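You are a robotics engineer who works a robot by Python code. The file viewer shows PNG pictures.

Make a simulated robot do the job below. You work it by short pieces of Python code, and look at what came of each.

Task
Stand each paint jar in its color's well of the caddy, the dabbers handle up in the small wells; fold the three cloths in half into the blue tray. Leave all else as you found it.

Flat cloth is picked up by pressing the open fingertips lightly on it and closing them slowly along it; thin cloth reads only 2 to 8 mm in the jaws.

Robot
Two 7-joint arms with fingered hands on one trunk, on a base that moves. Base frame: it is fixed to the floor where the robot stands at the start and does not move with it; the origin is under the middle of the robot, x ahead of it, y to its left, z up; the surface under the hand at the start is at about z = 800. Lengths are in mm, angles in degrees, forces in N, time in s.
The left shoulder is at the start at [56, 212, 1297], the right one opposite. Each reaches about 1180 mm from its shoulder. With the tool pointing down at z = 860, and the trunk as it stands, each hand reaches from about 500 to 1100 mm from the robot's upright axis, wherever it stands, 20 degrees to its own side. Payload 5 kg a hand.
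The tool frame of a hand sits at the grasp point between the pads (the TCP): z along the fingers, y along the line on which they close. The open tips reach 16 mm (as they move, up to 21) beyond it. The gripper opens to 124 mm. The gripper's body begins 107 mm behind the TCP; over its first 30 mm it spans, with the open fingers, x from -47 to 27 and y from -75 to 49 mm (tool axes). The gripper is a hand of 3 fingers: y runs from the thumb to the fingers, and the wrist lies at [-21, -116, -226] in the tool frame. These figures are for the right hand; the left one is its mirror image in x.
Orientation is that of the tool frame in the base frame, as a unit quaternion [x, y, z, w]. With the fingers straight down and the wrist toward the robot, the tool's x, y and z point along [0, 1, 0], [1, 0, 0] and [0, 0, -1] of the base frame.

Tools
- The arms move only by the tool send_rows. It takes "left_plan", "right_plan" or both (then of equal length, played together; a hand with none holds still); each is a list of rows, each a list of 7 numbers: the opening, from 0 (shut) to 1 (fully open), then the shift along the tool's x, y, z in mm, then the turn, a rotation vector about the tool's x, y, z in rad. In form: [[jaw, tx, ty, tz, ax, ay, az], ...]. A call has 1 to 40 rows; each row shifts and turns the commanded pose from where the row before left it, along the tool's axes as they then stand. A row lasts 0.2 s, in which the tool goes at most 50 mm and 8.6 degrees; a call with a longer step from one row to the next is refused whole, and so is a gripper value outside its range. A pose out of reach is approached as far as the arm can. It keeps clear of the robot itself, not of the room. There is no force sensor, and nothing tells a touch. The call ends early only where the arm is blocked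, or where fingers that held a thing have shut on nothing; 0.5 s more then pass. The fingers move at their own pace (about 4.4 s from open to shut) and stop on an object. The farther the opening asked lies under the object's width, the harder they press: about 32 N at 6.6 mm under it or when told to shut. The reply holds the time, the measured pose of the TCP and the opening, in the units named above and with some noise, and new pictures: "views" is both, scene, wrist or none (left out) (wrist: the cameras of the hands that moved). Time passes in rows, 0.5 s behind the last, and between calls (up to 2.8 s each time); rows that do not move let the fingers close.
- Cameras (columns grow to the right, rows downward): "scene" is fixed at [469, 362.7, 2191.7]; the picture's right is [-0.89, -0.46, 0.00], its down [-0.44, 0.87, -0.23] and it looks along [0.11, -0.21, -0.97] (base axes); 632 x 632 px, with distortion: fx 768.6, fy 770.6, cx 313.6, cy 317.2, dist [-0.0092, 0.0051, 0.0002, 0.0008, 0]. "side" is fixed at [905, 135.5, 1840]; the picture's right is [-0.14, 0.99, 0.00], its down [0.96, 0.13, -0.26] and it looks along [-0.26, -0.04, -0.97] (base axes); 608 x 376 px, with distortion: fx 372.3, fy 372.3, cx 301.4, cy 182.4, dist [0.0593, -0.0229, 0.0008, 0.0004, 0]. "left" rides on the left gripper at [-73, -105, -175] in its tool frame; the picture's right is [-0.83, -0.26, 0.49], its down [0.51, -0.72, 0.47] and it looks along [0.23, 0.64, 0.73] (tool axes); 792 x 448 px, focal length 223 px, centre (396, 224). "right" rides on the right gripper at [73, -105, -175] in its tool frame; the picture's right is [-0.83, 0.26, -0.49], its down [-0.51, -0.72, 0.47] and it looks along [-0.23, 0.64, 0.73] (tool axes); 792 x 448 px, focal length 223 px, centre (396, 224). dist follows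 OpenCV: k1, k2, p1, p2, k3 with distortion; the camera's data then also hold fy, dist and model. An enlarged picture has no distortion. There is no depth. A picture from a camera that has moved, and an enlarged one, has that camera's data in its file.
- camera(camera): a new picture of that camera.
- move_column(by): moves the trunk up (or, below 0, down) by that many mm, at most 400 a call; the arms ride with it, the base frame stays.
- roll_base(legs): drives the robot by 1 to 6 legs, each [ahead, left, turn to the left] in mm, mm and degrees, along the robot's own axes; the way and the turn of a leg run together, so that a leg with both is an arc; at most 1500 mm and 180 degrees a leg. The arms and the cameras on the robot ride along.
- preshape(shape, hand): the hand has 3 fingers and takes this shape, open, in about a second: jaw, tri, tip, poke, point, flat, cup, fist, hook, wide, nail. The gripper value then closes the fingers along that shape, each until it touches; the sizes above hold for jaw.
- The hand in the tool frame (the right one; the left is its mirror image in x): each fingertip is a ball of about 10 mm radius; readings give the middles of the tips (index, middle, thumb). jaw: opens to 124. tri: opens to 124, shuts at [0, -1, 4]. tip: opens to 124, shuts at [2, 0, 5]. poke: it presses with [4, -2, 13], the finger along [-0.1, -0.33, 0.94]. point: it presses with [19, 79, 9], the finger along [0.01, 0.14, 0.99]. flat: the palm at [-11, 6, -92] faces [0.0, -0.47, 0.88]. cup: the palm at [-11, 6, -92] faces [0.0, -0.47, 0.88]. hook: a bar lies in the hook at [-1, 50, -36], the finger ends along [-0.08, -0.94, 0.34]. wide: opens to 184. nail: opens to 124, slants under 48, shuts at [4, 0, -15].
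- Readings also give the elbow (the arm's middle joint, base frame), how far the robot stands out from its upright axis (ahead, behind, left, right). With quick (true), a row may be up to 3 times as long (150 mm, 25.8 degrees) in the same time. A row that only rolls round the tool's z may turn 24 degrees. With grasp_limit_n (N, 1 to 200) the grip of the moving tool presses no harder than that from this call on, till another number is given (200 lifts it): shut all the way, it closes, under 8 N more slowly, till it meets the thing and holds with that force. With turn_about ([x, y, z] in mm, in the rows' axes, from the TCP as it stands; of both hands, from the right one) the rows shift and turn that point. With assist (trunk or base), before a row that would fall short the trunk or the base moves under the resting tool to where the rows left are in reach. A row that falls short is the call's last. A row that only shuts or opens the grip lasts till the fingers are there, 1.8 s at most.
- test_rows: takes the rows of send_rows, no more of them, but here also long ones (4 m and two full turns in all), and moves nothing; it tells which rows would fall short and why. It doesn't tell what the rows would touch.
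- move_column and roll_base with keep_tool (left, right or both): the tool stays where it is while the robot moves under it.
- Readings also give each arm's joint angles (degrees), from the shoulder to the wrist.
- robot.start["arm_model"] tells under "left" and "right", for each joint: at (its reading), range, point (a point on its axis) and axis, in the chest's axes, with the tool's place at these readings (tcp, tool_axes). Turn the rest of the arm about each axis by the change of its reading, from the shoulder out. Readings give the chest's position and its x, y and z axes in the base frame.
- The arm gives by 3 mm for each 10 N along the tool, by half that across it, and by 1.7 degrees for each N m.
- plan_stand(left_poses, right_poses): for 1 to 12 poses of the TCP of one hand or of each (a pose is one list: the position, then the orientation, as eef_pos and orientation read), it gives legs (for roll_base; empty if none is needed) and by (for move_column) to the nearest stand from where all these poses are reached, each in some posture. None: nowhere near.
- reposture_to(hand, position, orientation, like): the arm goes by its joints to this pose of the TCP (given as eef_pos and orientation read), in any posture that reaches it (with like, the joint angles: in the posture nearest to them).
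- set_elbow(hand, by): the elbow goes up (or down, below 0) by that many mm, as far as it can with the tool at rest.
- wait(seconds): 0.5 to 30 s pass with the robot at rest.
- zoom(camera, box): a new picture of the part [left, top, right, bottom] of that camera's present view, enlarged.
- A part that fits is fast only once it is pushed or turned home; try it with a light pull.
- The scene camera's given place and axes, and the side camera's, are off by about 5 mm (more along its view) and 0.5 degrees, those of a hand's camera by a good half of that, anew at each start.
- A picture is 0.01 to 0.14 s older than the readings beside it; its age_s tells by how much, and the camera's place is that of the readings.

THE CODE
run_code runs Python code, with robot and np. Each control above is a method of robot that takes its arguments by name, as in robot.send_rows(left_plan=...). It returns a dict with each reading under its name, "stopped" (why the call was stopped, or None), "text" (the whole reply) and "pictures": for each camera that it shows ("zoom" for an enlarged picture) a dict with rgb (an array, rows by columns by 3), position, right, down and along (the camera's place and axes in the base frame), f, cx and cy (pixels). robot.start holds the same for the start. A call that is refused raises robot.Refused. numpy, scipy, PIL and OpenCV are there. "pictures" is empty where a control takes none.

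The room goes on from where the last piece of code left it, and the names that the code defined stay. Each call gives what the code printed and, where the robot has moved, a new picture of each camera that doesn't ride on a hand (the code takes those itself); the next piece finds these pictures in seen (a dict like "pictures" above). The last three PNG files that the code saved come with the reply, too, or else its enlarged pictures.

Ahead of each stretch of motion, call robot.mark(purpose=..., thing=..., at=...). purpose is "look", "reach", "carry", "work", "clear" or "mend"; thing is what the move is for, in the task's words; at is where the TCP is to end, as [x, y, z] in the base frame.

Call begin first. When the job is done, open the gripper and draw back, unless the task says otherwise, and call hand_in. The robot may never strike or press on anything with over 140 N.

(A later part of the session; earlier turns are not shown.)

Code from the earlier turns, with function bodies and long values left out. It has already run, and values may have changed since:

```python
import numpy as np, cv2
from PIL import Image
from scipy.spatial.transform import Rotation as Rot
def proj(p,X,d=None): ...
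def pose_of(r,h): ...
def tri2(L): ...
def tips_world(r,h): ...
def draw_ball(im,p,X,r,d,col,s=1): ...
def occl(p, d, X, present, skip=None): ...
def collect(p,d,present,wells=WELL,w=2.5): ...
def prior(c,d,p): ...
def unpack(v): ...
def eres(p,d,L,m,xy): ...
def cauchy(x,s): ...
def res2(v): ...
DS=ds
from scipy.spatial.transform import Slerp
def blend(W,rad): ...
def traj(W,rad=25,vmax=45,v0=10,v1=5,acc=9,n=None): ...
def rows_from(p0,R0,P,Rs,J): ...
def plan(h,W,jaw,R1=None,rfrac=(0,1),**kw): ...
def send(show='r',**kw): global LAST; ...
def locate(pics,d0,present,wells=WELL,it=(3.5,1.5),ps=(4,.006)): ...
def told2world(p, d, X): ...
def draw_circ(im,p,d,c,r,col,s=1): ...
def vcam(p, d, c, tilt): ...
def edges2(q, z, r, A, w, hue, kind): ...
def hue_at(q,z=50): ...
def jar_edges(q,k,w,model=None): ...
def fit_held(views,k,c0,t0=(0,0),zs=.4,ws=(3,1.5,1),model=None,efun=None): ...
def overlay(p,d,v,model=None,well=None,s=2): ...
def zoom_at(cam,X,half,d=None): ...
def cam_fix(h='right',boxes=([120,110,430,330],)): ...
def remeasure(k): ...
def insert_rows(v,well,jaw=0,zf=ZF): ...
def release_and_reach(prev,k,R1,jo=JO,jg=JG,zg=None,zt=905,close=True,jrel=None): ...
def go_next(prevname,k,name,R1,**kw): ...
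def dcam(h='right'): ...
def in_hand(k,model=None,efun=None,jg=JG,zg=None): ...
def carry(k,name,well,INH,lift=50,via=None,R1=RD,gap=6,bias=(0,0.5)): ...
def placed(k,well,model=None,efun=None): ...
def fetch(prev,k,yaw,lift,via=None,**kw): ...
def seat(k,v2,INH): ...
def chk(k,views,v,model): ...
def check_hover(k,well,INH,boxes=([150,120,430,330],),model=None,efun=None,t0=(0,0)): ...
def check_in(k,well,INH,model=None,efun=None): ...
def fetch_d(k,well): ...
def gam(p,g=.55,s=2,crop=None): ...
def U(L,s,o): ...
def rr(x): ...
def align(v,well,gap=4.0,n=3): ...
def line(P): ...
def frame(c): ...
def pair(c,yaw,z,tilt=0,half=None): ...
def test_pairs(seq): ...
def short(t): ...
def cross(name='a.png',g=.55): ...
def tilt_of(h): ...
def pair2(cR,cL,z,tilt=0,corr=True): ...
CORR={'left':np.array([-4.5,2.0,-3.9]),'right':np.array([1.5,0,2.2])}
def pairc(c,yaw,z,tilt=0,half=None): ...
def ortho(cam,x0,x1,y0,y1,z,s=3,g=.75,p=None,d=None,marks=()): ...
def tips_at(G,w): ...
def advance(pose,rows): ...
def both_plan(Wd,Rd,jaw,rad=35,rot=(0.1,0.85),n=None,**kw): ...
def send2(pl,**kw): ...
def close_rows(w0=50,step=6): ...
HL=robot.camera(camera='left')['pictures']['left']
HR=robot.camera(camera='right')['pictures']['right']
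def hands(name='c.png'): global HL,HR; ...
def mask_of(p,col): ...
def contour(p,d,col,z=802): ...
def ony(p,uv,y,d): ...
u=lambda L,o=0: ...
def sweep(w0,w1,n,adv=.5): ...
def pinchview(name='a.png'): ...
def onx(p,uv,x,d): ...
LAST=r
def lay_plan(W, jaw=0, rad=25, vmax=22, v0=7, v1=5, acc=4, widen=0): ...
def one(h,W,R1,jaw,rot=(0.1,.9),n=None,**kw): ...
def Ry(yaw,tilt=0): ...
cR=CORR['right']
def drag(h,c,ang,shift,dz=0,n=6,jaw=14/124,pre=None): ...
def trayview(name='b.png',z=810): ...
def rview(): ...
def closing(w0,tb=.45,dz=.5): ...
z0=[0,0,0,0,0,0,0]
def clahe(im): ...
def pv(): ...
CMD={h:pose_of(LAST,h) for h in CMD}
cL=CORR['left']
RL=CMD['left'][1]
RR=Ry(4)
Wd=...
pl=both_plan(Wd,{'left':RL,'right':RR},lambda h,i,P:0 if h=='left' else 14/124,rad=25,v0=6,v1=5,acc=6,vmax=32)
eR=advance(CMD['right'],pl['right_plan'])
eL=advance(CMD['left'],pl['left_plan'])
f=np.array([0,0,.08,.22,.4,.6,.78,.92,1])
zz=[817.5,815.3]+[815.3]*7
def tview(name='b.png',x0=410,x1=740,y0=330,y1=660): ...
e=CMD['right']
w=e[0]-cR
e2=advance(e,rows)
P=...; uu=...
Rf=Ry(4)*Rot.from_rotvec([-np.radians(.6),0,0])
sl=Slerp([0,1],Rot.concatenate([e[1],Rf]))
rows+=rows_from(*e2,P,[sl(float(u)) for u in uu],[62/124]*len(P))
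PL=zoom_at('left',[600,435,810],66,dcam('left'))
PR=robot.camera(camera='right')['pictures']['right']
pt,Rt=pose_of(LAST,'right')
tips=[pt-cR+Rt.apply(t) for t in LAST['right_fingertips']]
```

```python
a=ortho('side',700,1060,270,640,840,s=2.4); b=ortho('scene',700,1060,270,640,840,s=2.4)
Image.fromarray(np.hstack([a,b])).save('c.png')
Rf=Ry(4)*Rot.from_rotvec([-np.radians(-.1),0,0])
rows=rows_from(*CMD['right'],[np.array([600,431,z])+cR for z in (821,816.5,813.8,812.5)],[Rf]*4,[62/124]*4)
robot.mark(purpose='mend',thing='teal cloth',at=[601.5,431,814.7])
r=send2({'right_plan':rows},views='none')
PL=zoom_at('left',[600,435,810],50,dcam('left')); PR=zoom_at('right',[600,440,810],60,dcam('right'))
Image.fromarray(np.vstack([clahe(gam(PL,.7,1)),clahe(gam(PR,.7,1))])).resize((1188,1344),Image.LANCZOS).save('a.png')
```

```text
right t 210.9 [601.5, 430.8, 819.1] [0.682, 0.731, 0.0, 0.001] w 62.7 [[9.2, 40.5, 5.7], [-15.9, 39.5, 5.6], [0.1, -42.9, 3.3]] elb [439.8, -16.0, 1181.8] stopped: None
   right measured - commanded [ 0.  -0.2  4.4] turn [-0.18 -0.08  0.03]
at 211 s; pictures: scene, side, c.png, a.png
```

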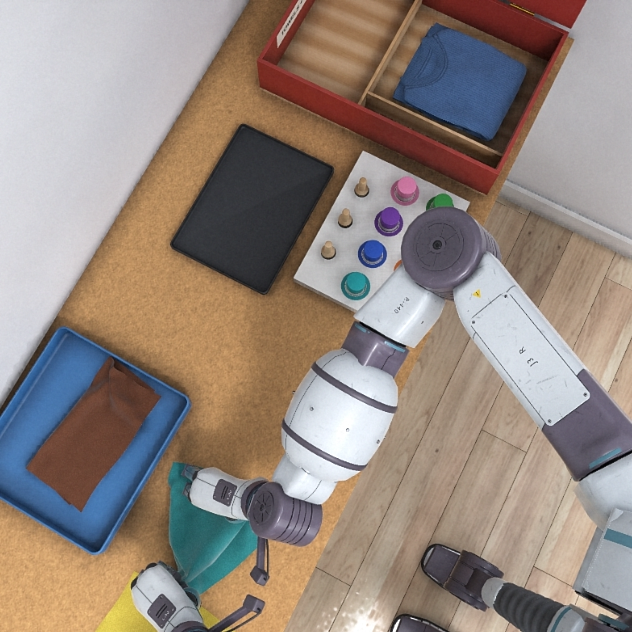

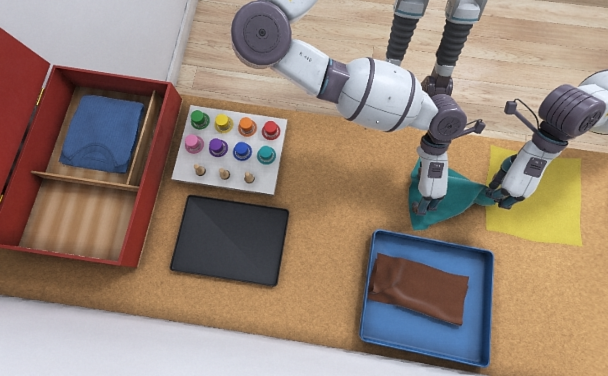

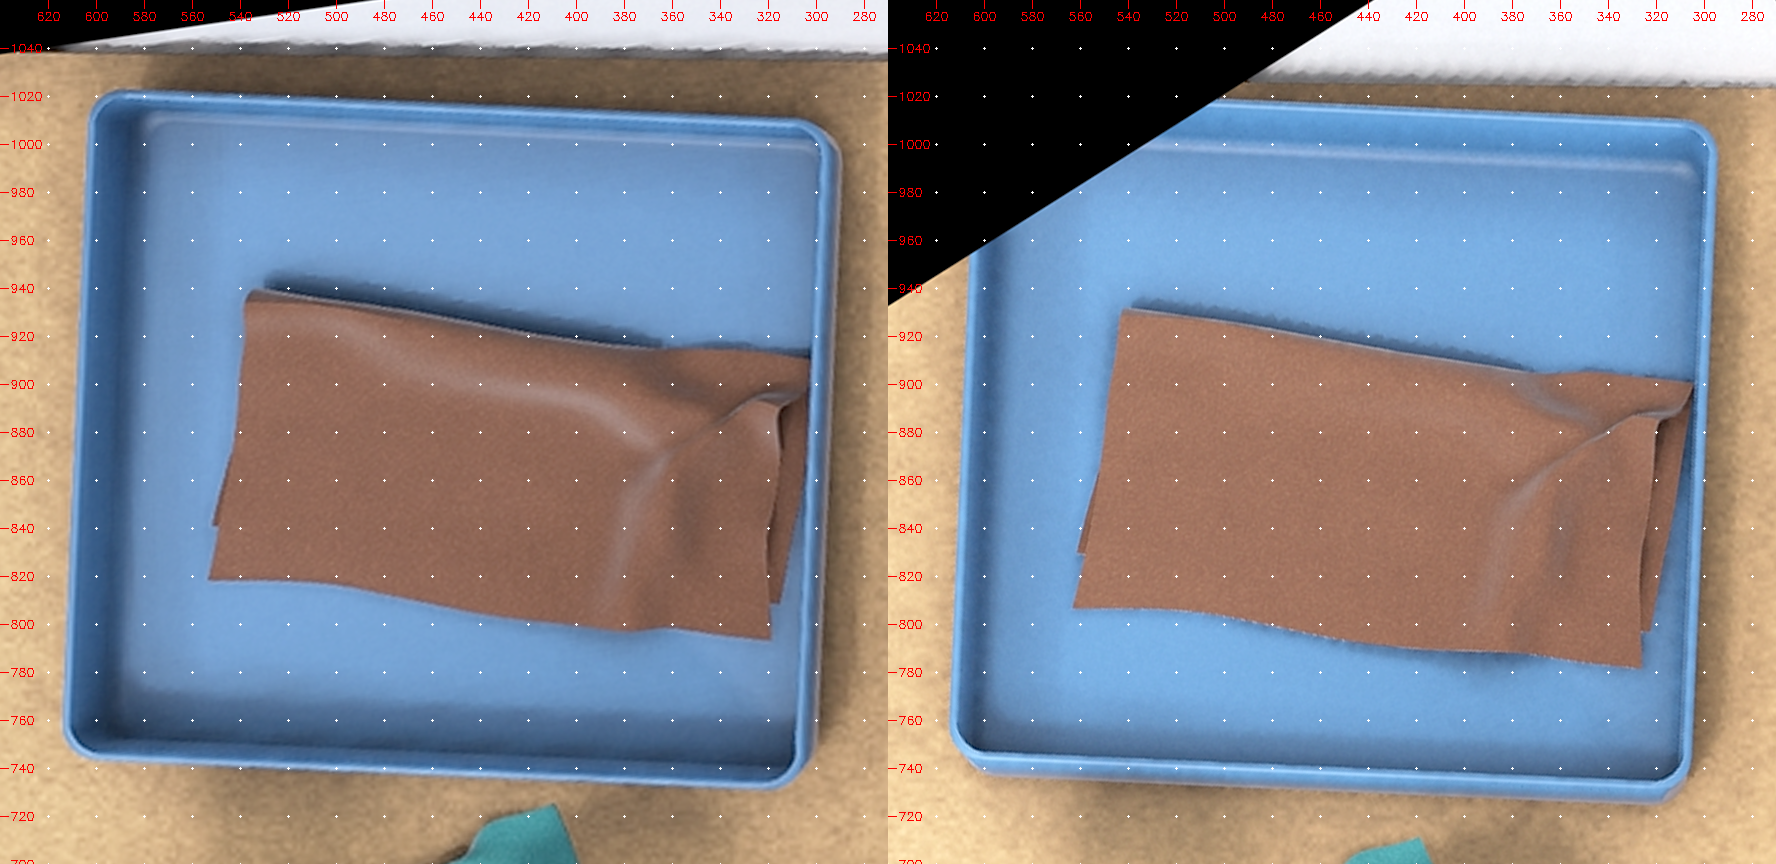

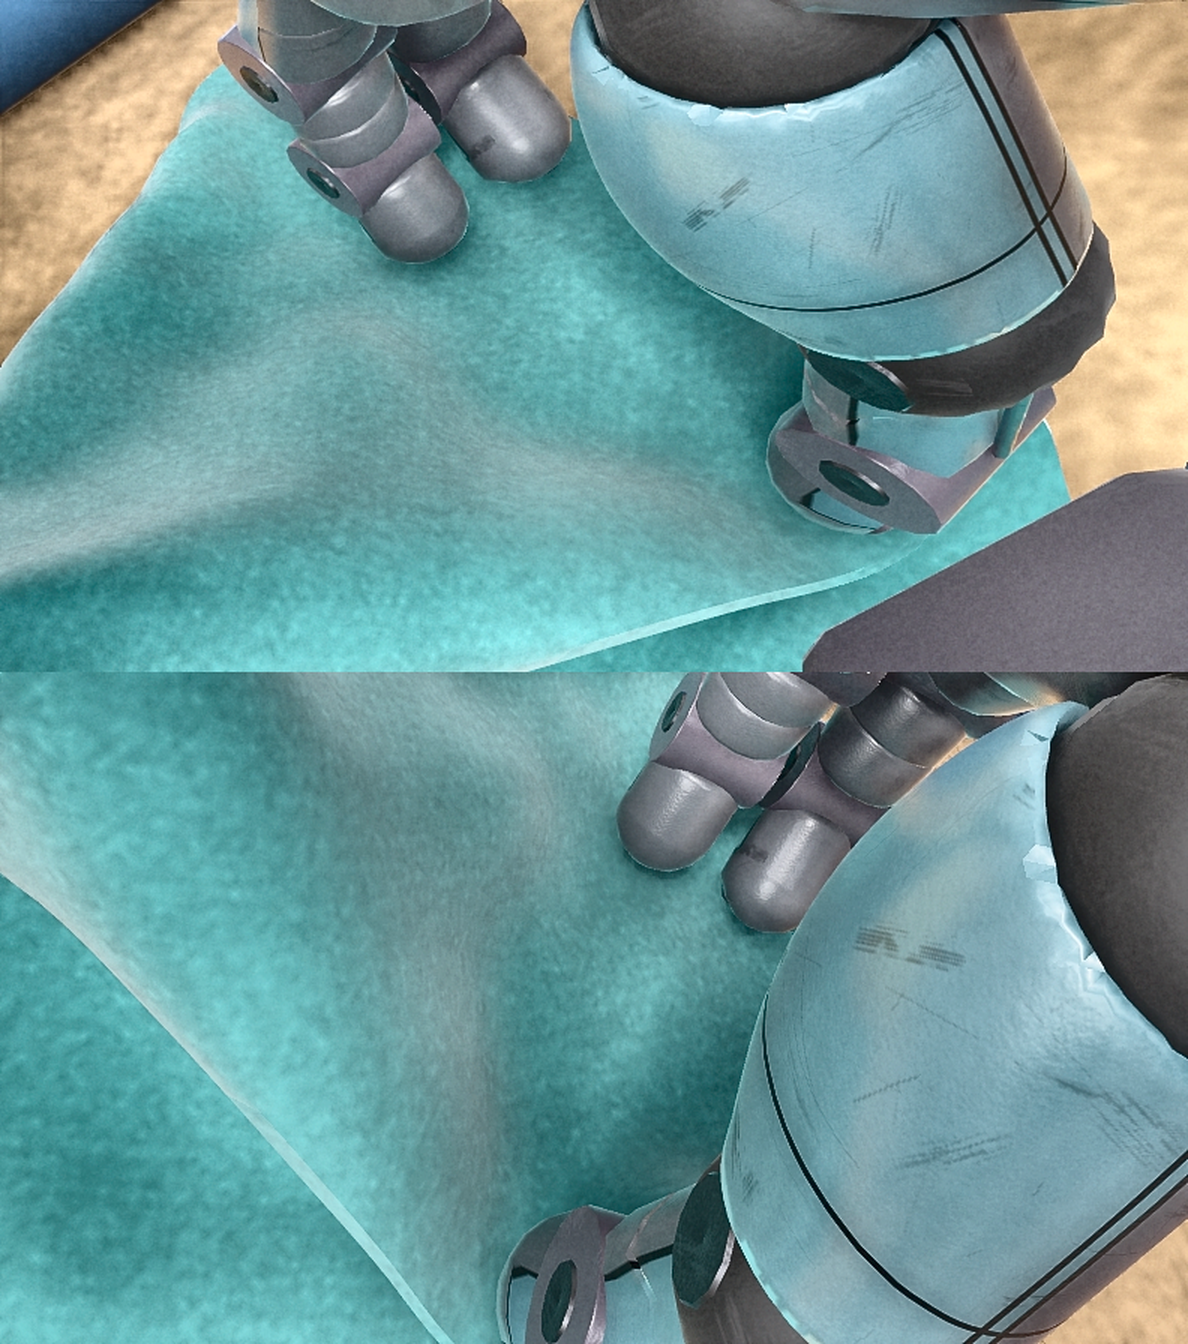

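```python
robot.mark(purpose='mend',thing='teal cloth',at=[601.5,431,814.7])
r=send2({'right_plan':closing(62,tb=.4,dz=0)},views='none',grasp_limit_n=10)
def rp():
    PL=zoom_at('left',pose_of(LAST,'right')[0]+[0,8,-8],50,dcam('left')); PR=zoom_at('right',pose_of(LAST,'right')[0]+[0,15,-8],50,dcam('right'))
    Image.fromarray(np.vstack([clahe(gam(PL,.7,1)),clahe(gam(PR,.7,1))])).resize((1188,1344),Image.LANCZOS).save('a.png')
    Image.fromarray(clahe(gam(zoom_at('side',pose_of(LAST,'right')[0]+[0,0,-8],31.5,DS['D']),.7,2))).save('c.png')
rp(); tview()
```

```text
right t 213.7 [603.2, 431.5, 817.7] [0.681, 0.733, 0.003, 0.004] w 22.5 [[7.4, 14.2, 2.5], [-15.8, 21.0, 4.7], [0.5, -12.8, 0.1]] elb [439.0, -16.1, 1181.1] stopped: None
   right measured - commanded [1.7 0.5 3. ] turn [-0.26 -0.1  -0.21]
at 215 s; pictures: scene, side, a.png, c.png, b.png
```

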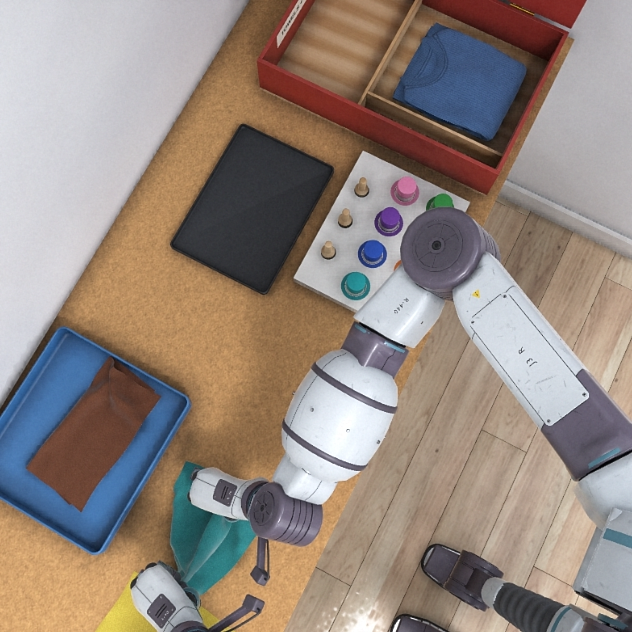

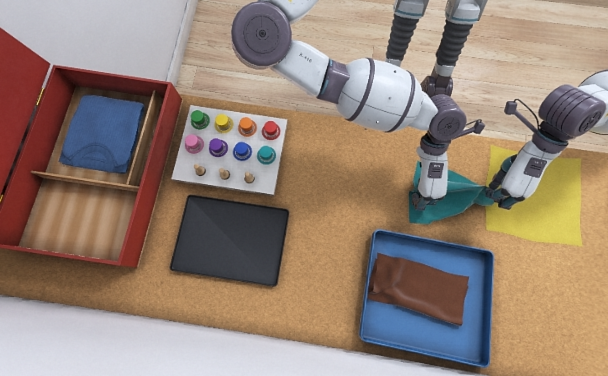

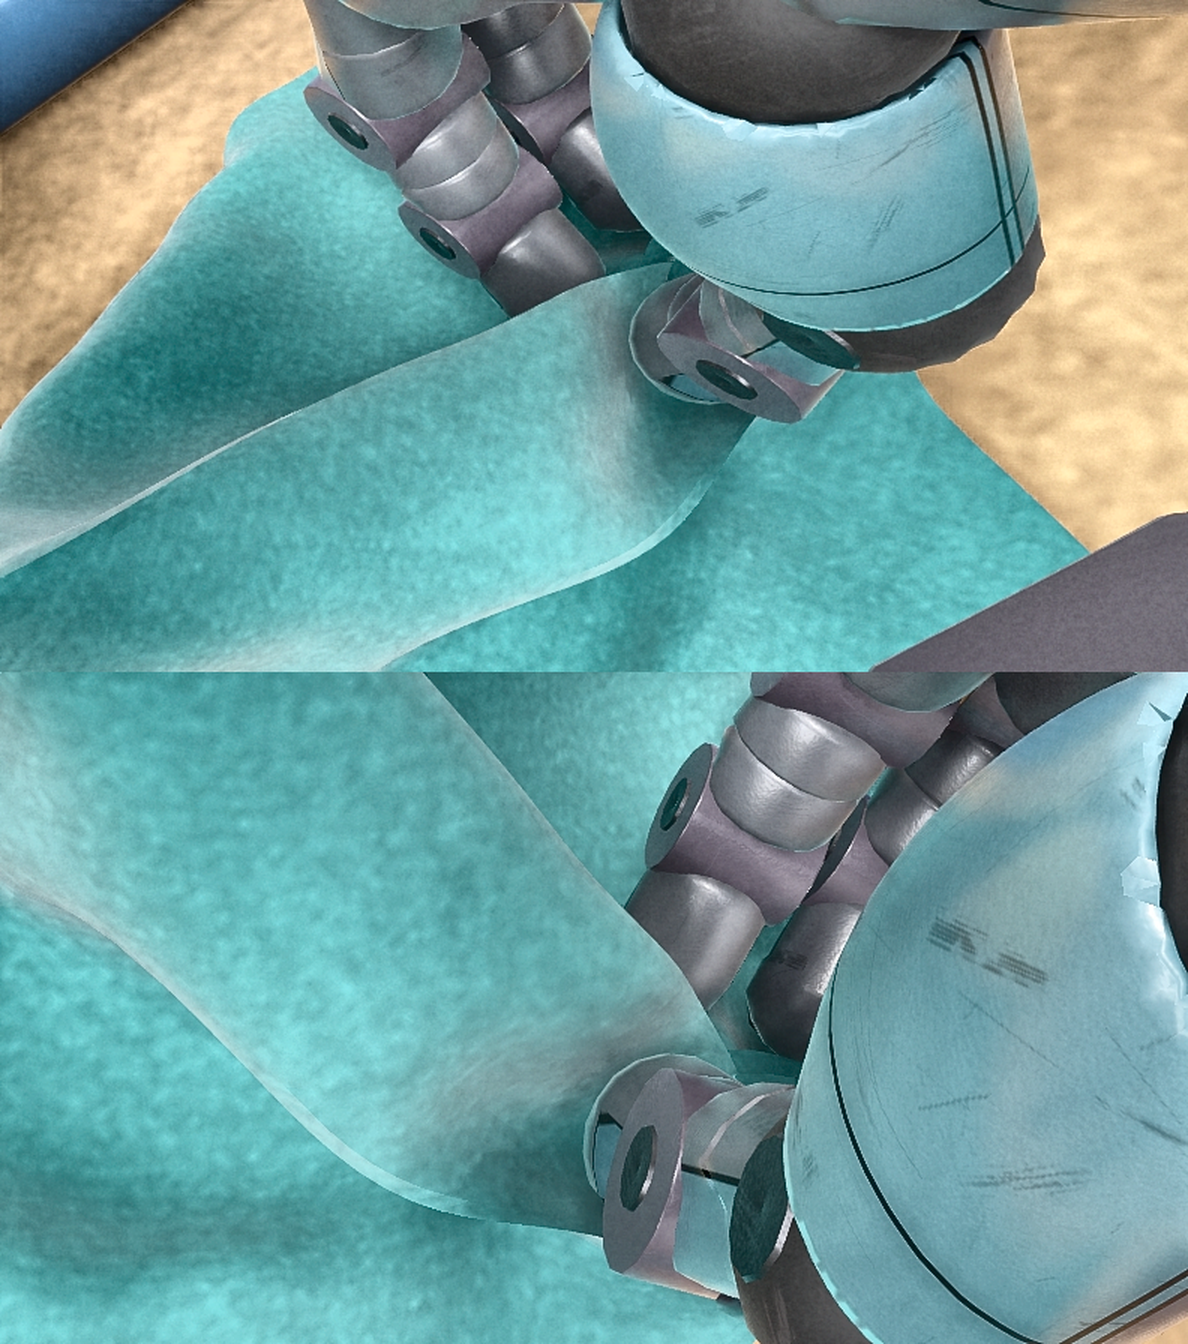

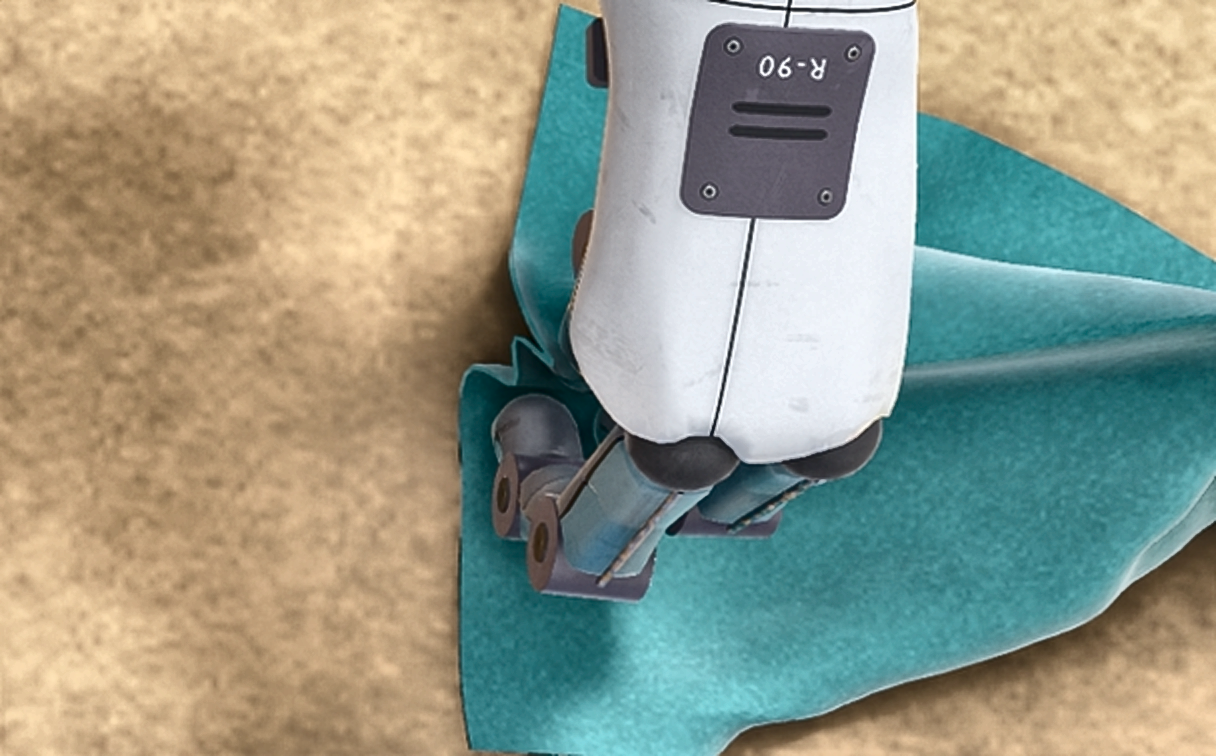

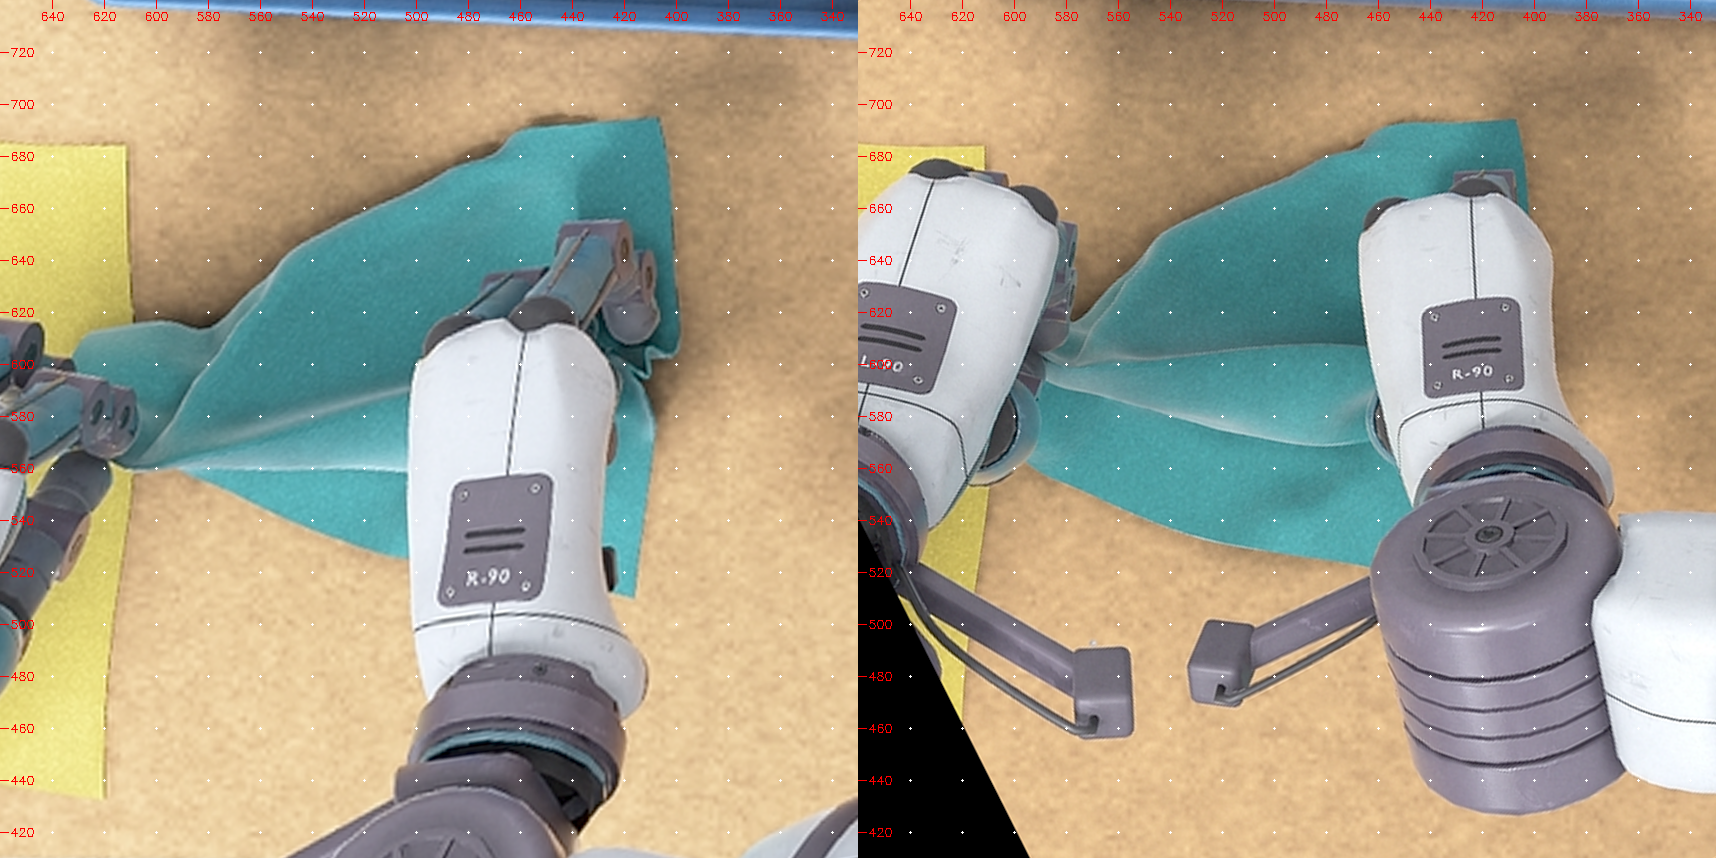

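```python
upR=[[0,0,0,-1.5,0,0,0],[0,0,0,-1.2,0,0,0],z0,z0,z0,[0,0,0,-3,0,0,0],[0,-1,0,-5,0,0,0],[0,-2,0,-7,0,0,0],[0,-3,0,-8,0,0,0],[0,-3,0,-7,0,0,0]]
robot.mark(purpose='carry',thing='teal cloth',at=[602,422,847])
r=send2({'right_plan':upR},views='none')
rp(); tview()
```

```text
right t 217.3 [601.7, 422.1, 848.0] [0.681, 0.732, 0.001, 0.003] w 3.6 [[8.5, 10.4, 5.2], [-15.2, 9.4, 3.0], [0.8, -7.8, 1.9]] elb [437.0, -27.9, 1203.0] stopped: None
   right measured - commanded [-0.26  0.09  0.6 ] turn [-0.02 -0.17 -0.13]
at 217 s; pictures: scene, side, a.png, c.png, b.png
```

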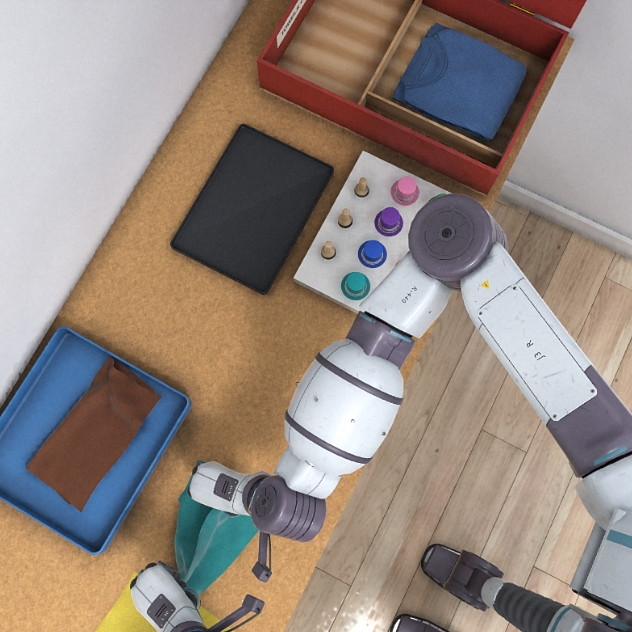

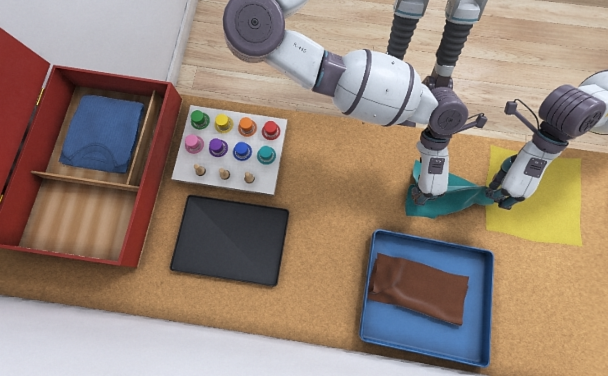

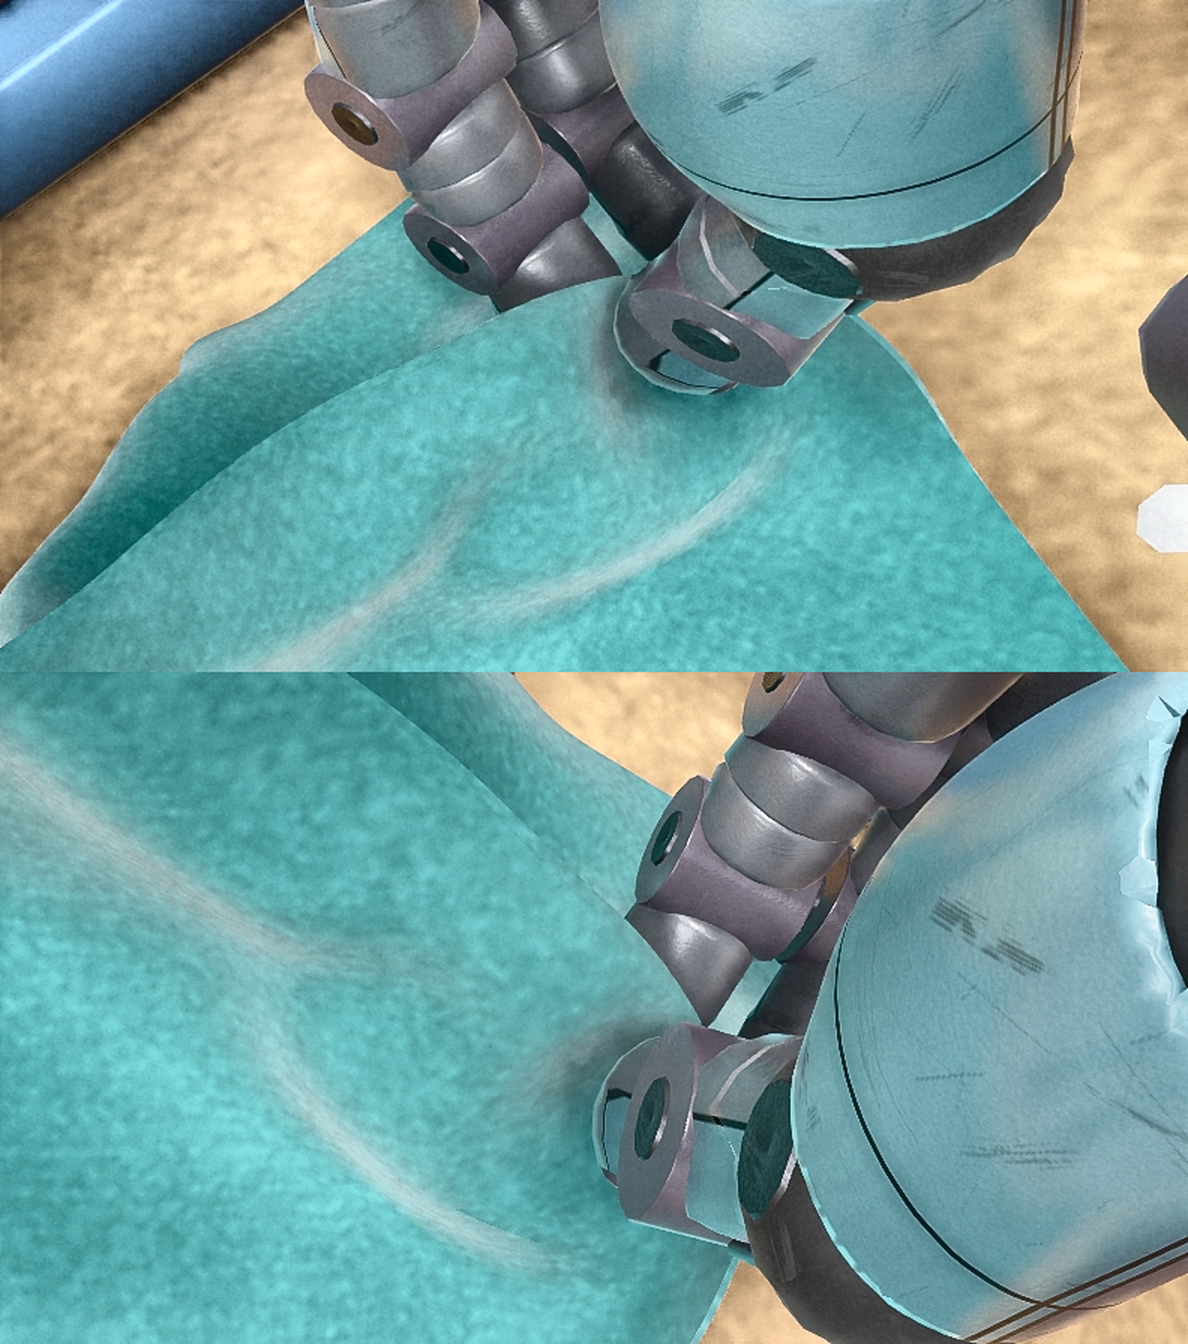

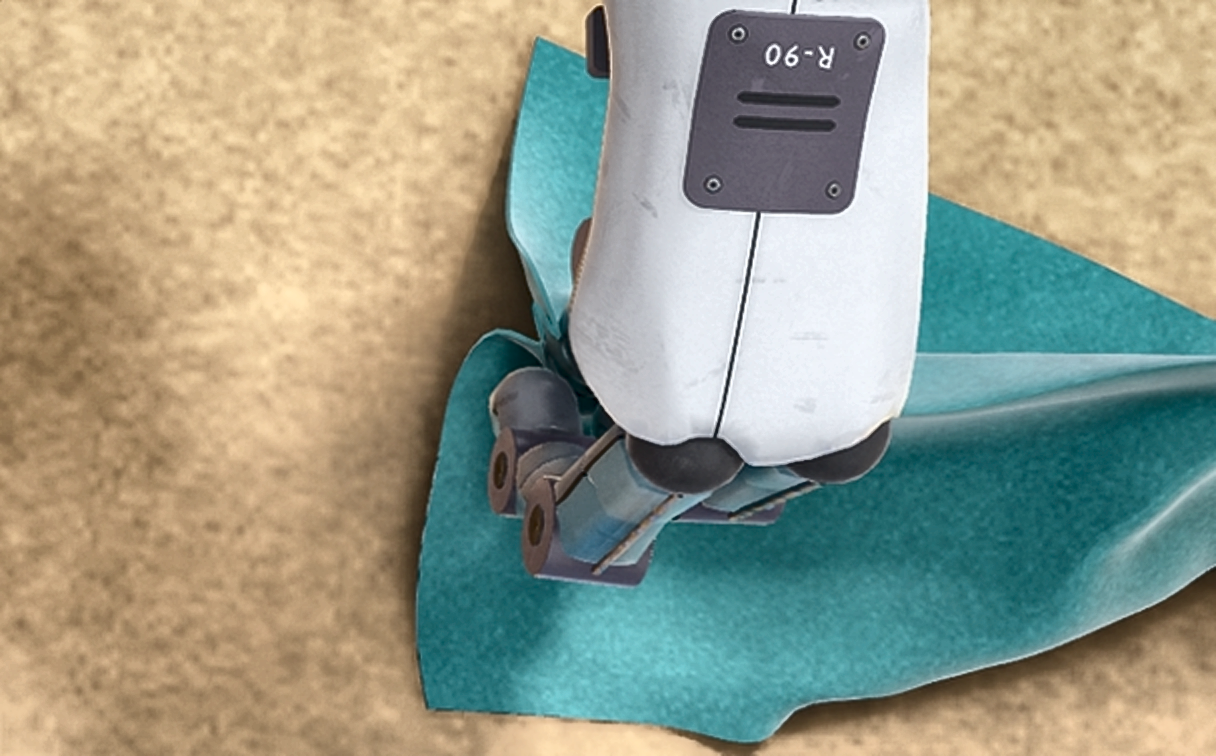

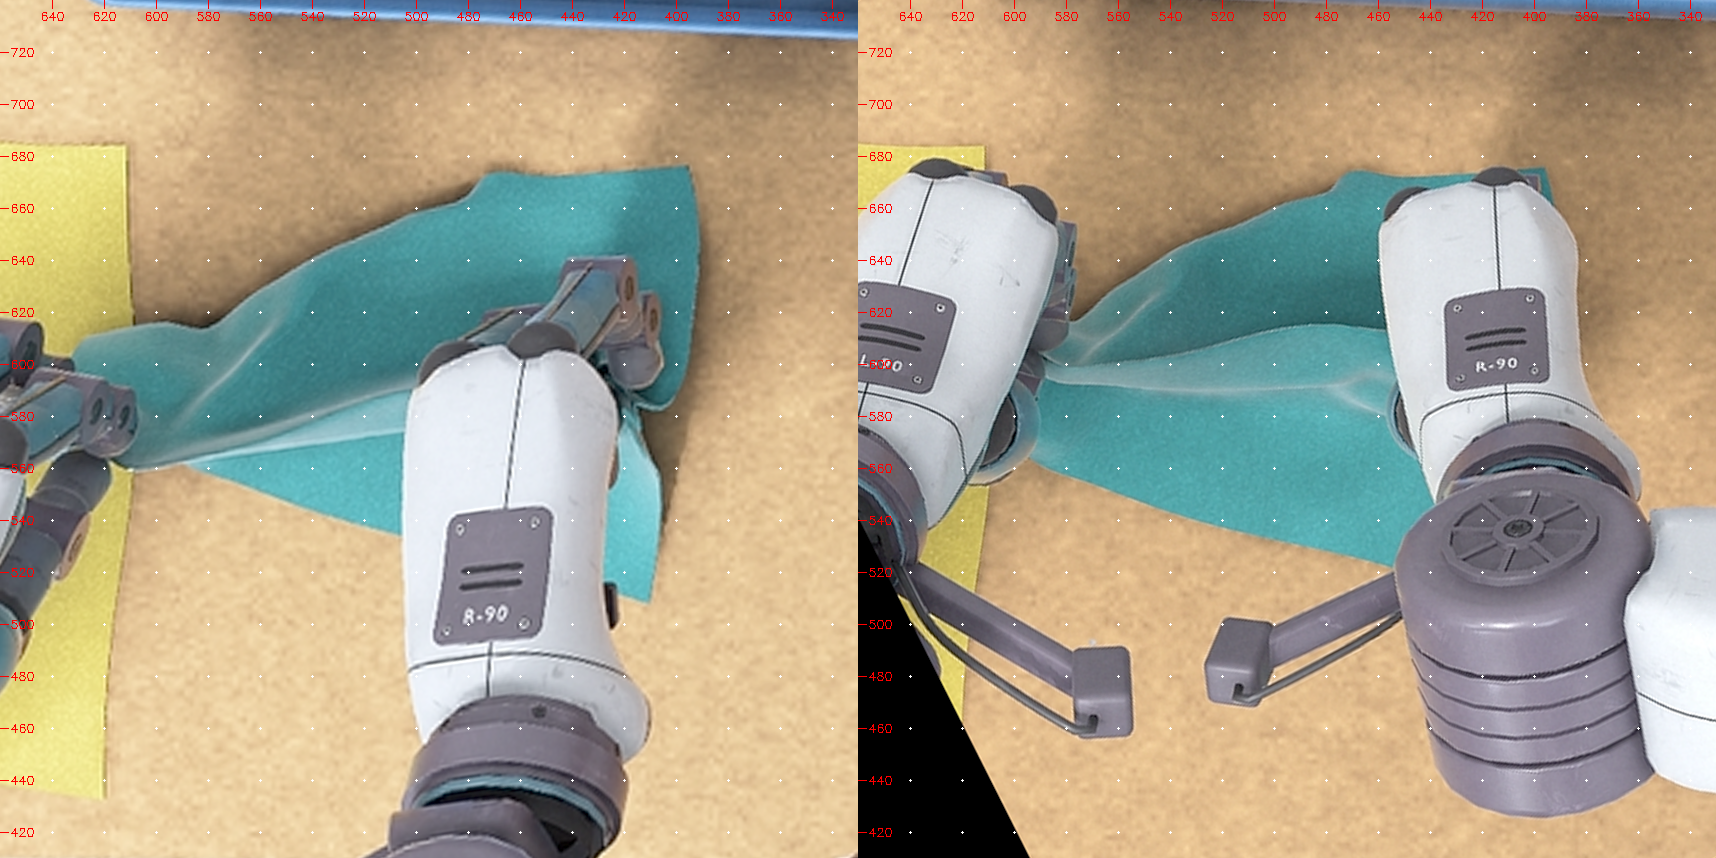

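```python
def pair_path(W,half1,f1=.35,dyaw=0,jaw=0,**kw):
    pw={h:CMD[h][0]-CORR[h] for h in CMD}; m0=(pw['left']+pw['right'])/2; v0=(pw['left']-pw['right'])/2; half1=np.array(half1,float)
    P,uu=traj([m0]+[np.array(w,float) for w in W],**kw); out={}
    f=np.clip(uu/f1,0,1); f=3*f*f-2*f**3; V=v0[None]*(1-f[:,None])+half1[None]*f[:,None]
    V*=((np.linalg.norm(v0)*(1-f)+np.linalg.norm(half1)*f)/np.linalg.norm(V,axis=1))[:,None]
    for h,s in (('left',1),('right',-1)):
        out[h+'_plan']=rows_from(*CMD[h],P+s*V+CORR[h],[Rot.from_euler('z',dyaw*u,degrees=True)*CMD[h][1] for u in uu],[jaw]*len(P))
    print('from',m0,v0,np.linalg.norm(v0)*2,len(P),'rows'); return out
pl=pair_path([(602,490,950),(630,475,1004),(776,456,1004)],(4.7,90.5,0),rad=40,vmax=22,v0=6,v1=4,acc=3)
print(short(robot.test_rows(**pl)['text']))
robot.mark(purpose='carry',thing='teal cloth',at=[773,365.5,1006])
r=send2(pl,views='none')
if r['stopped']: CMD={h:pose_of(LAST,h) for h in CMD}
hands()
m=(pose_of(LAST,'left')[0]+pose_of(LAST,'right')[0])/2-[0,0,70]
a=gam(zoom_at('side',m,60,DS['D']),.7,1); b=gam(zoom_at('scene',m,100,DS['S']),.7,1)
Image.fromarray(clahe(a)).resize((1216,752),Image.LANCZOS).save('a.png'); Image.fromarray(clahe(b)).resize((948,948),Image.LANCZOS).save('b.png')
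```

```text
from [599.23 503.   873.6 ] [-1.23 81.   28.4 ] 171.67729714648294 18 rows
every row is in reach
left t 221.4 [776.5, 548.6, 1000.1] [0.753, 0.658, -0.005, -0.003] w 5.5 [[-8.2, 9.7, 4.4], [15.1, 8.5, 3.7], [-1.4, -8.4, 1.9]] elb [400.9, 895.0, 1052.8] stopped: None
right t 221.4 [772.9, 365.3, 1007.1] [0.681, 0.732, 0.001, 0.003] w 2.0 [[8.3, 10.6, 5.0], [-15.0, 7.1, 2.9], [1.6, -6.5, 2.6]] elb [437.8, -42.9, 1298.1] stopped: None
   left measured - commanded [0.3 0.1 0. ] turn [-0.   -0.   -0.09]
   right measured - commanded [ 0.1 -0.2  0.9] turn [-0.02 -0.17 -0.13]
at 222 s; pictures: scene, side, c.png, a.png, b.png
```

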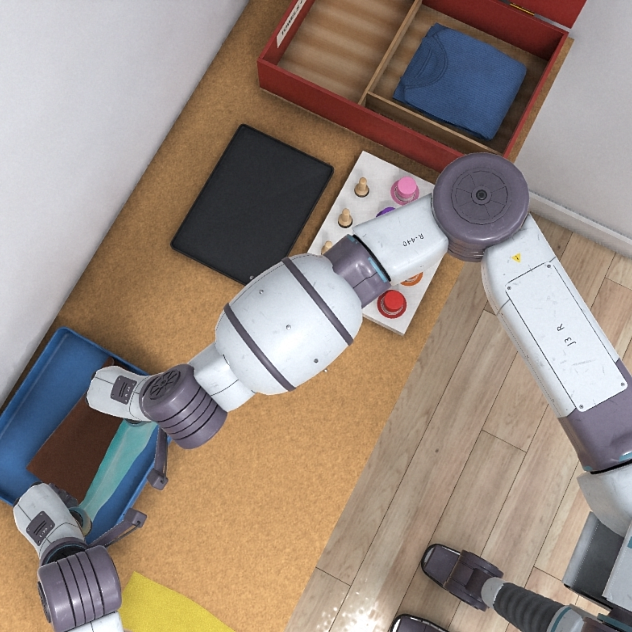

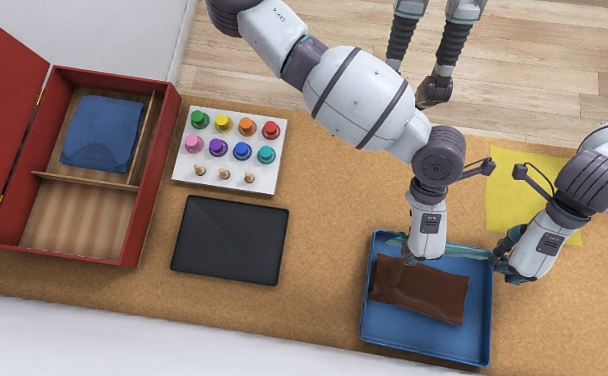

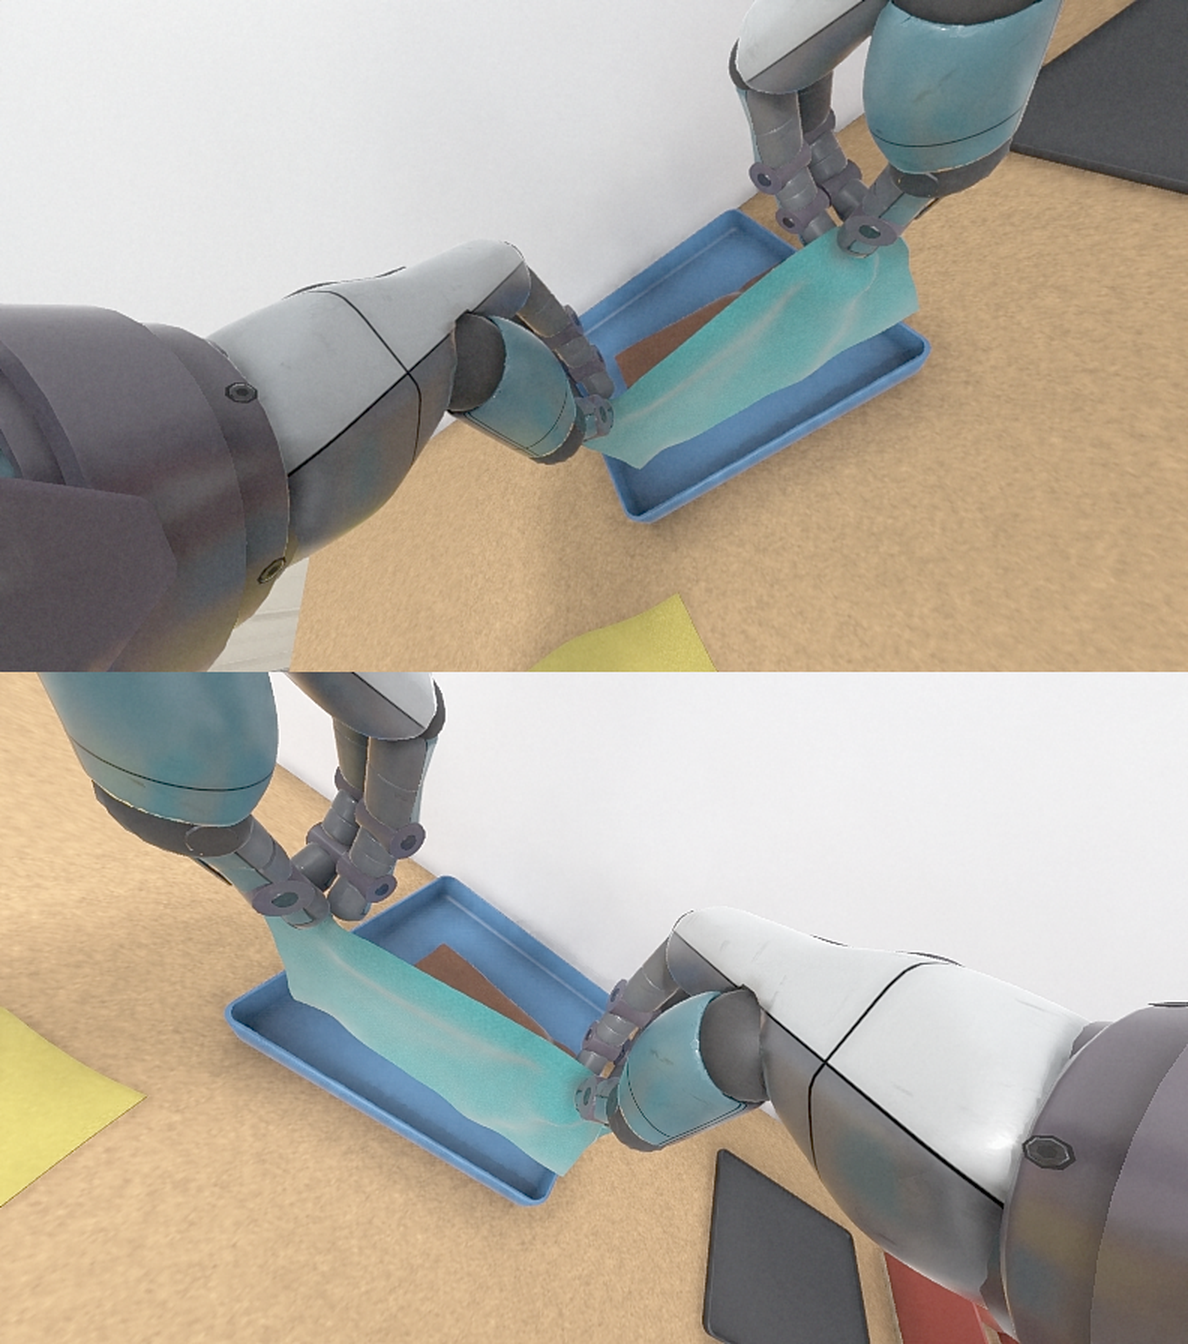

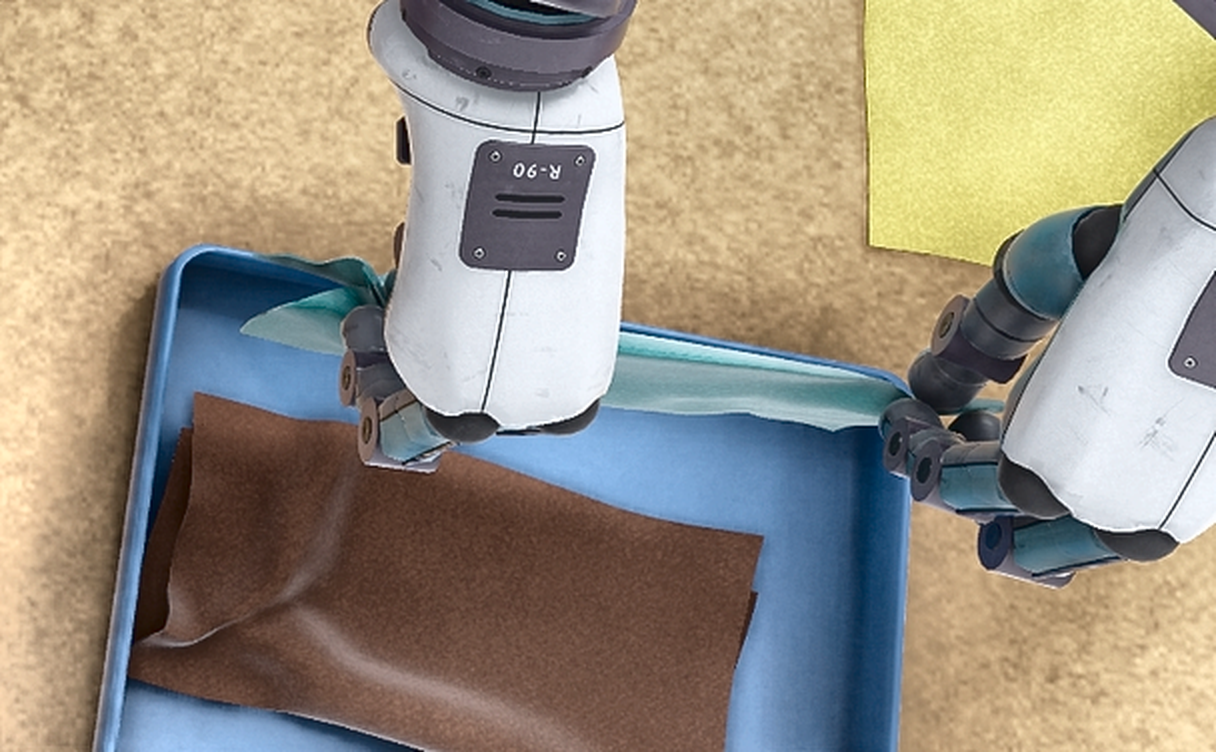

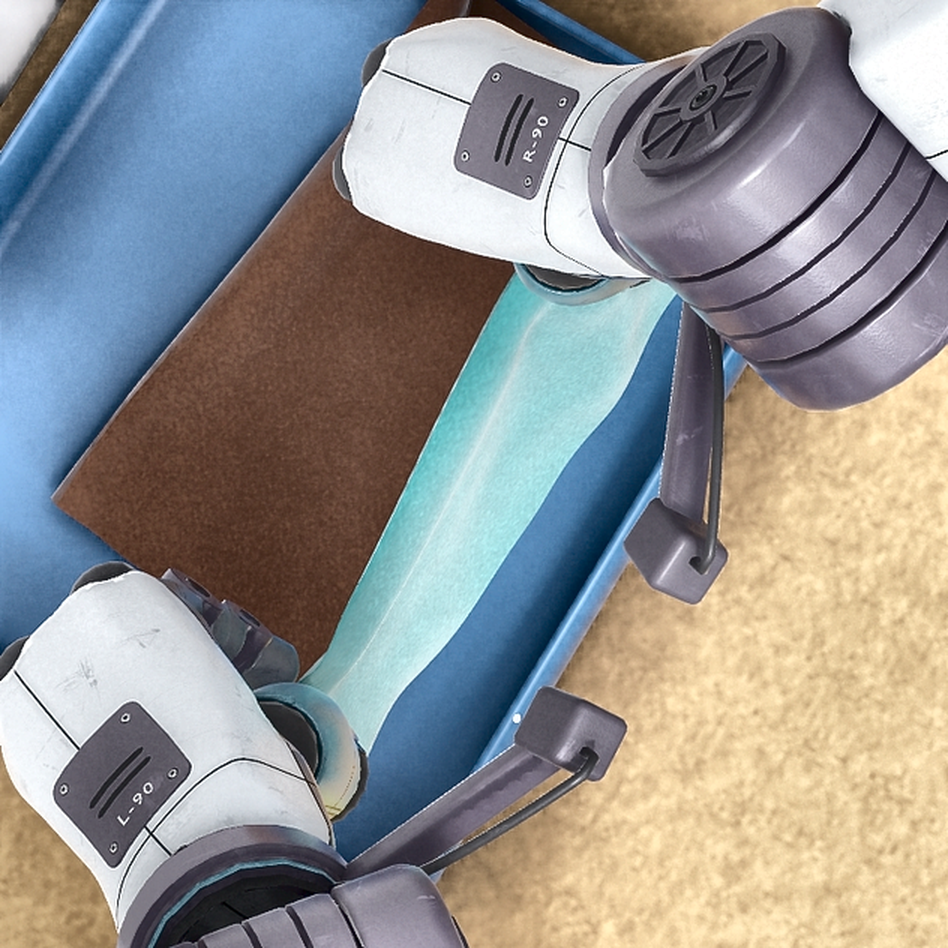

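```python
NRc,e1=tri2([(HL,dcam('left'),[917/1.5,311/1.5]),(HR,dcam('right'),[563/1.5,(1177-672)/1.5])])
NLc,e2=tri2([(HL,dcam('left'),[640/1.5,468/1.5]),(HR,dcam('right'),[291/1.5,(997-672)/1.5])])
print(NRc,e1,NLc,e2)
D1=zoom_at('side',[775,345,920],31.5,DS['D']); D2=zoom_at('side',[780,540,920],31.5,DS['D'])
ims=[]
for D in (D1,D2):
    im=clahe(gam(D,.7,2)).copy()
    for c in (NRc,NLc):
        u=proj(D,c,DS['D'])[0]*2; cv2.circle(im,(int(u[0]),int(u[1])),8,(255,0,0),1)
    ims.append(im)
Image.fromarray(np.vstack(ims)).save('a.png')
L1=zoom_at('left',[770,400,920],85,dcam('left')); R1_=zoom_at('right',[775,510,920],85,dcam('right'))
Image.fromarray(np.vstack([clahe(gam(L1,.8,1)),clahe(gam(R1_,.8,1))])).resize((1188,1344),Image.LANCZOS).save('b.png')
```

```text
[747.01 323.98 897.41] 0.1560006026609591 [761.83 563.2  900.4 ] 0.792660516305232
at 222 s; pictures: a.png, b.png
```

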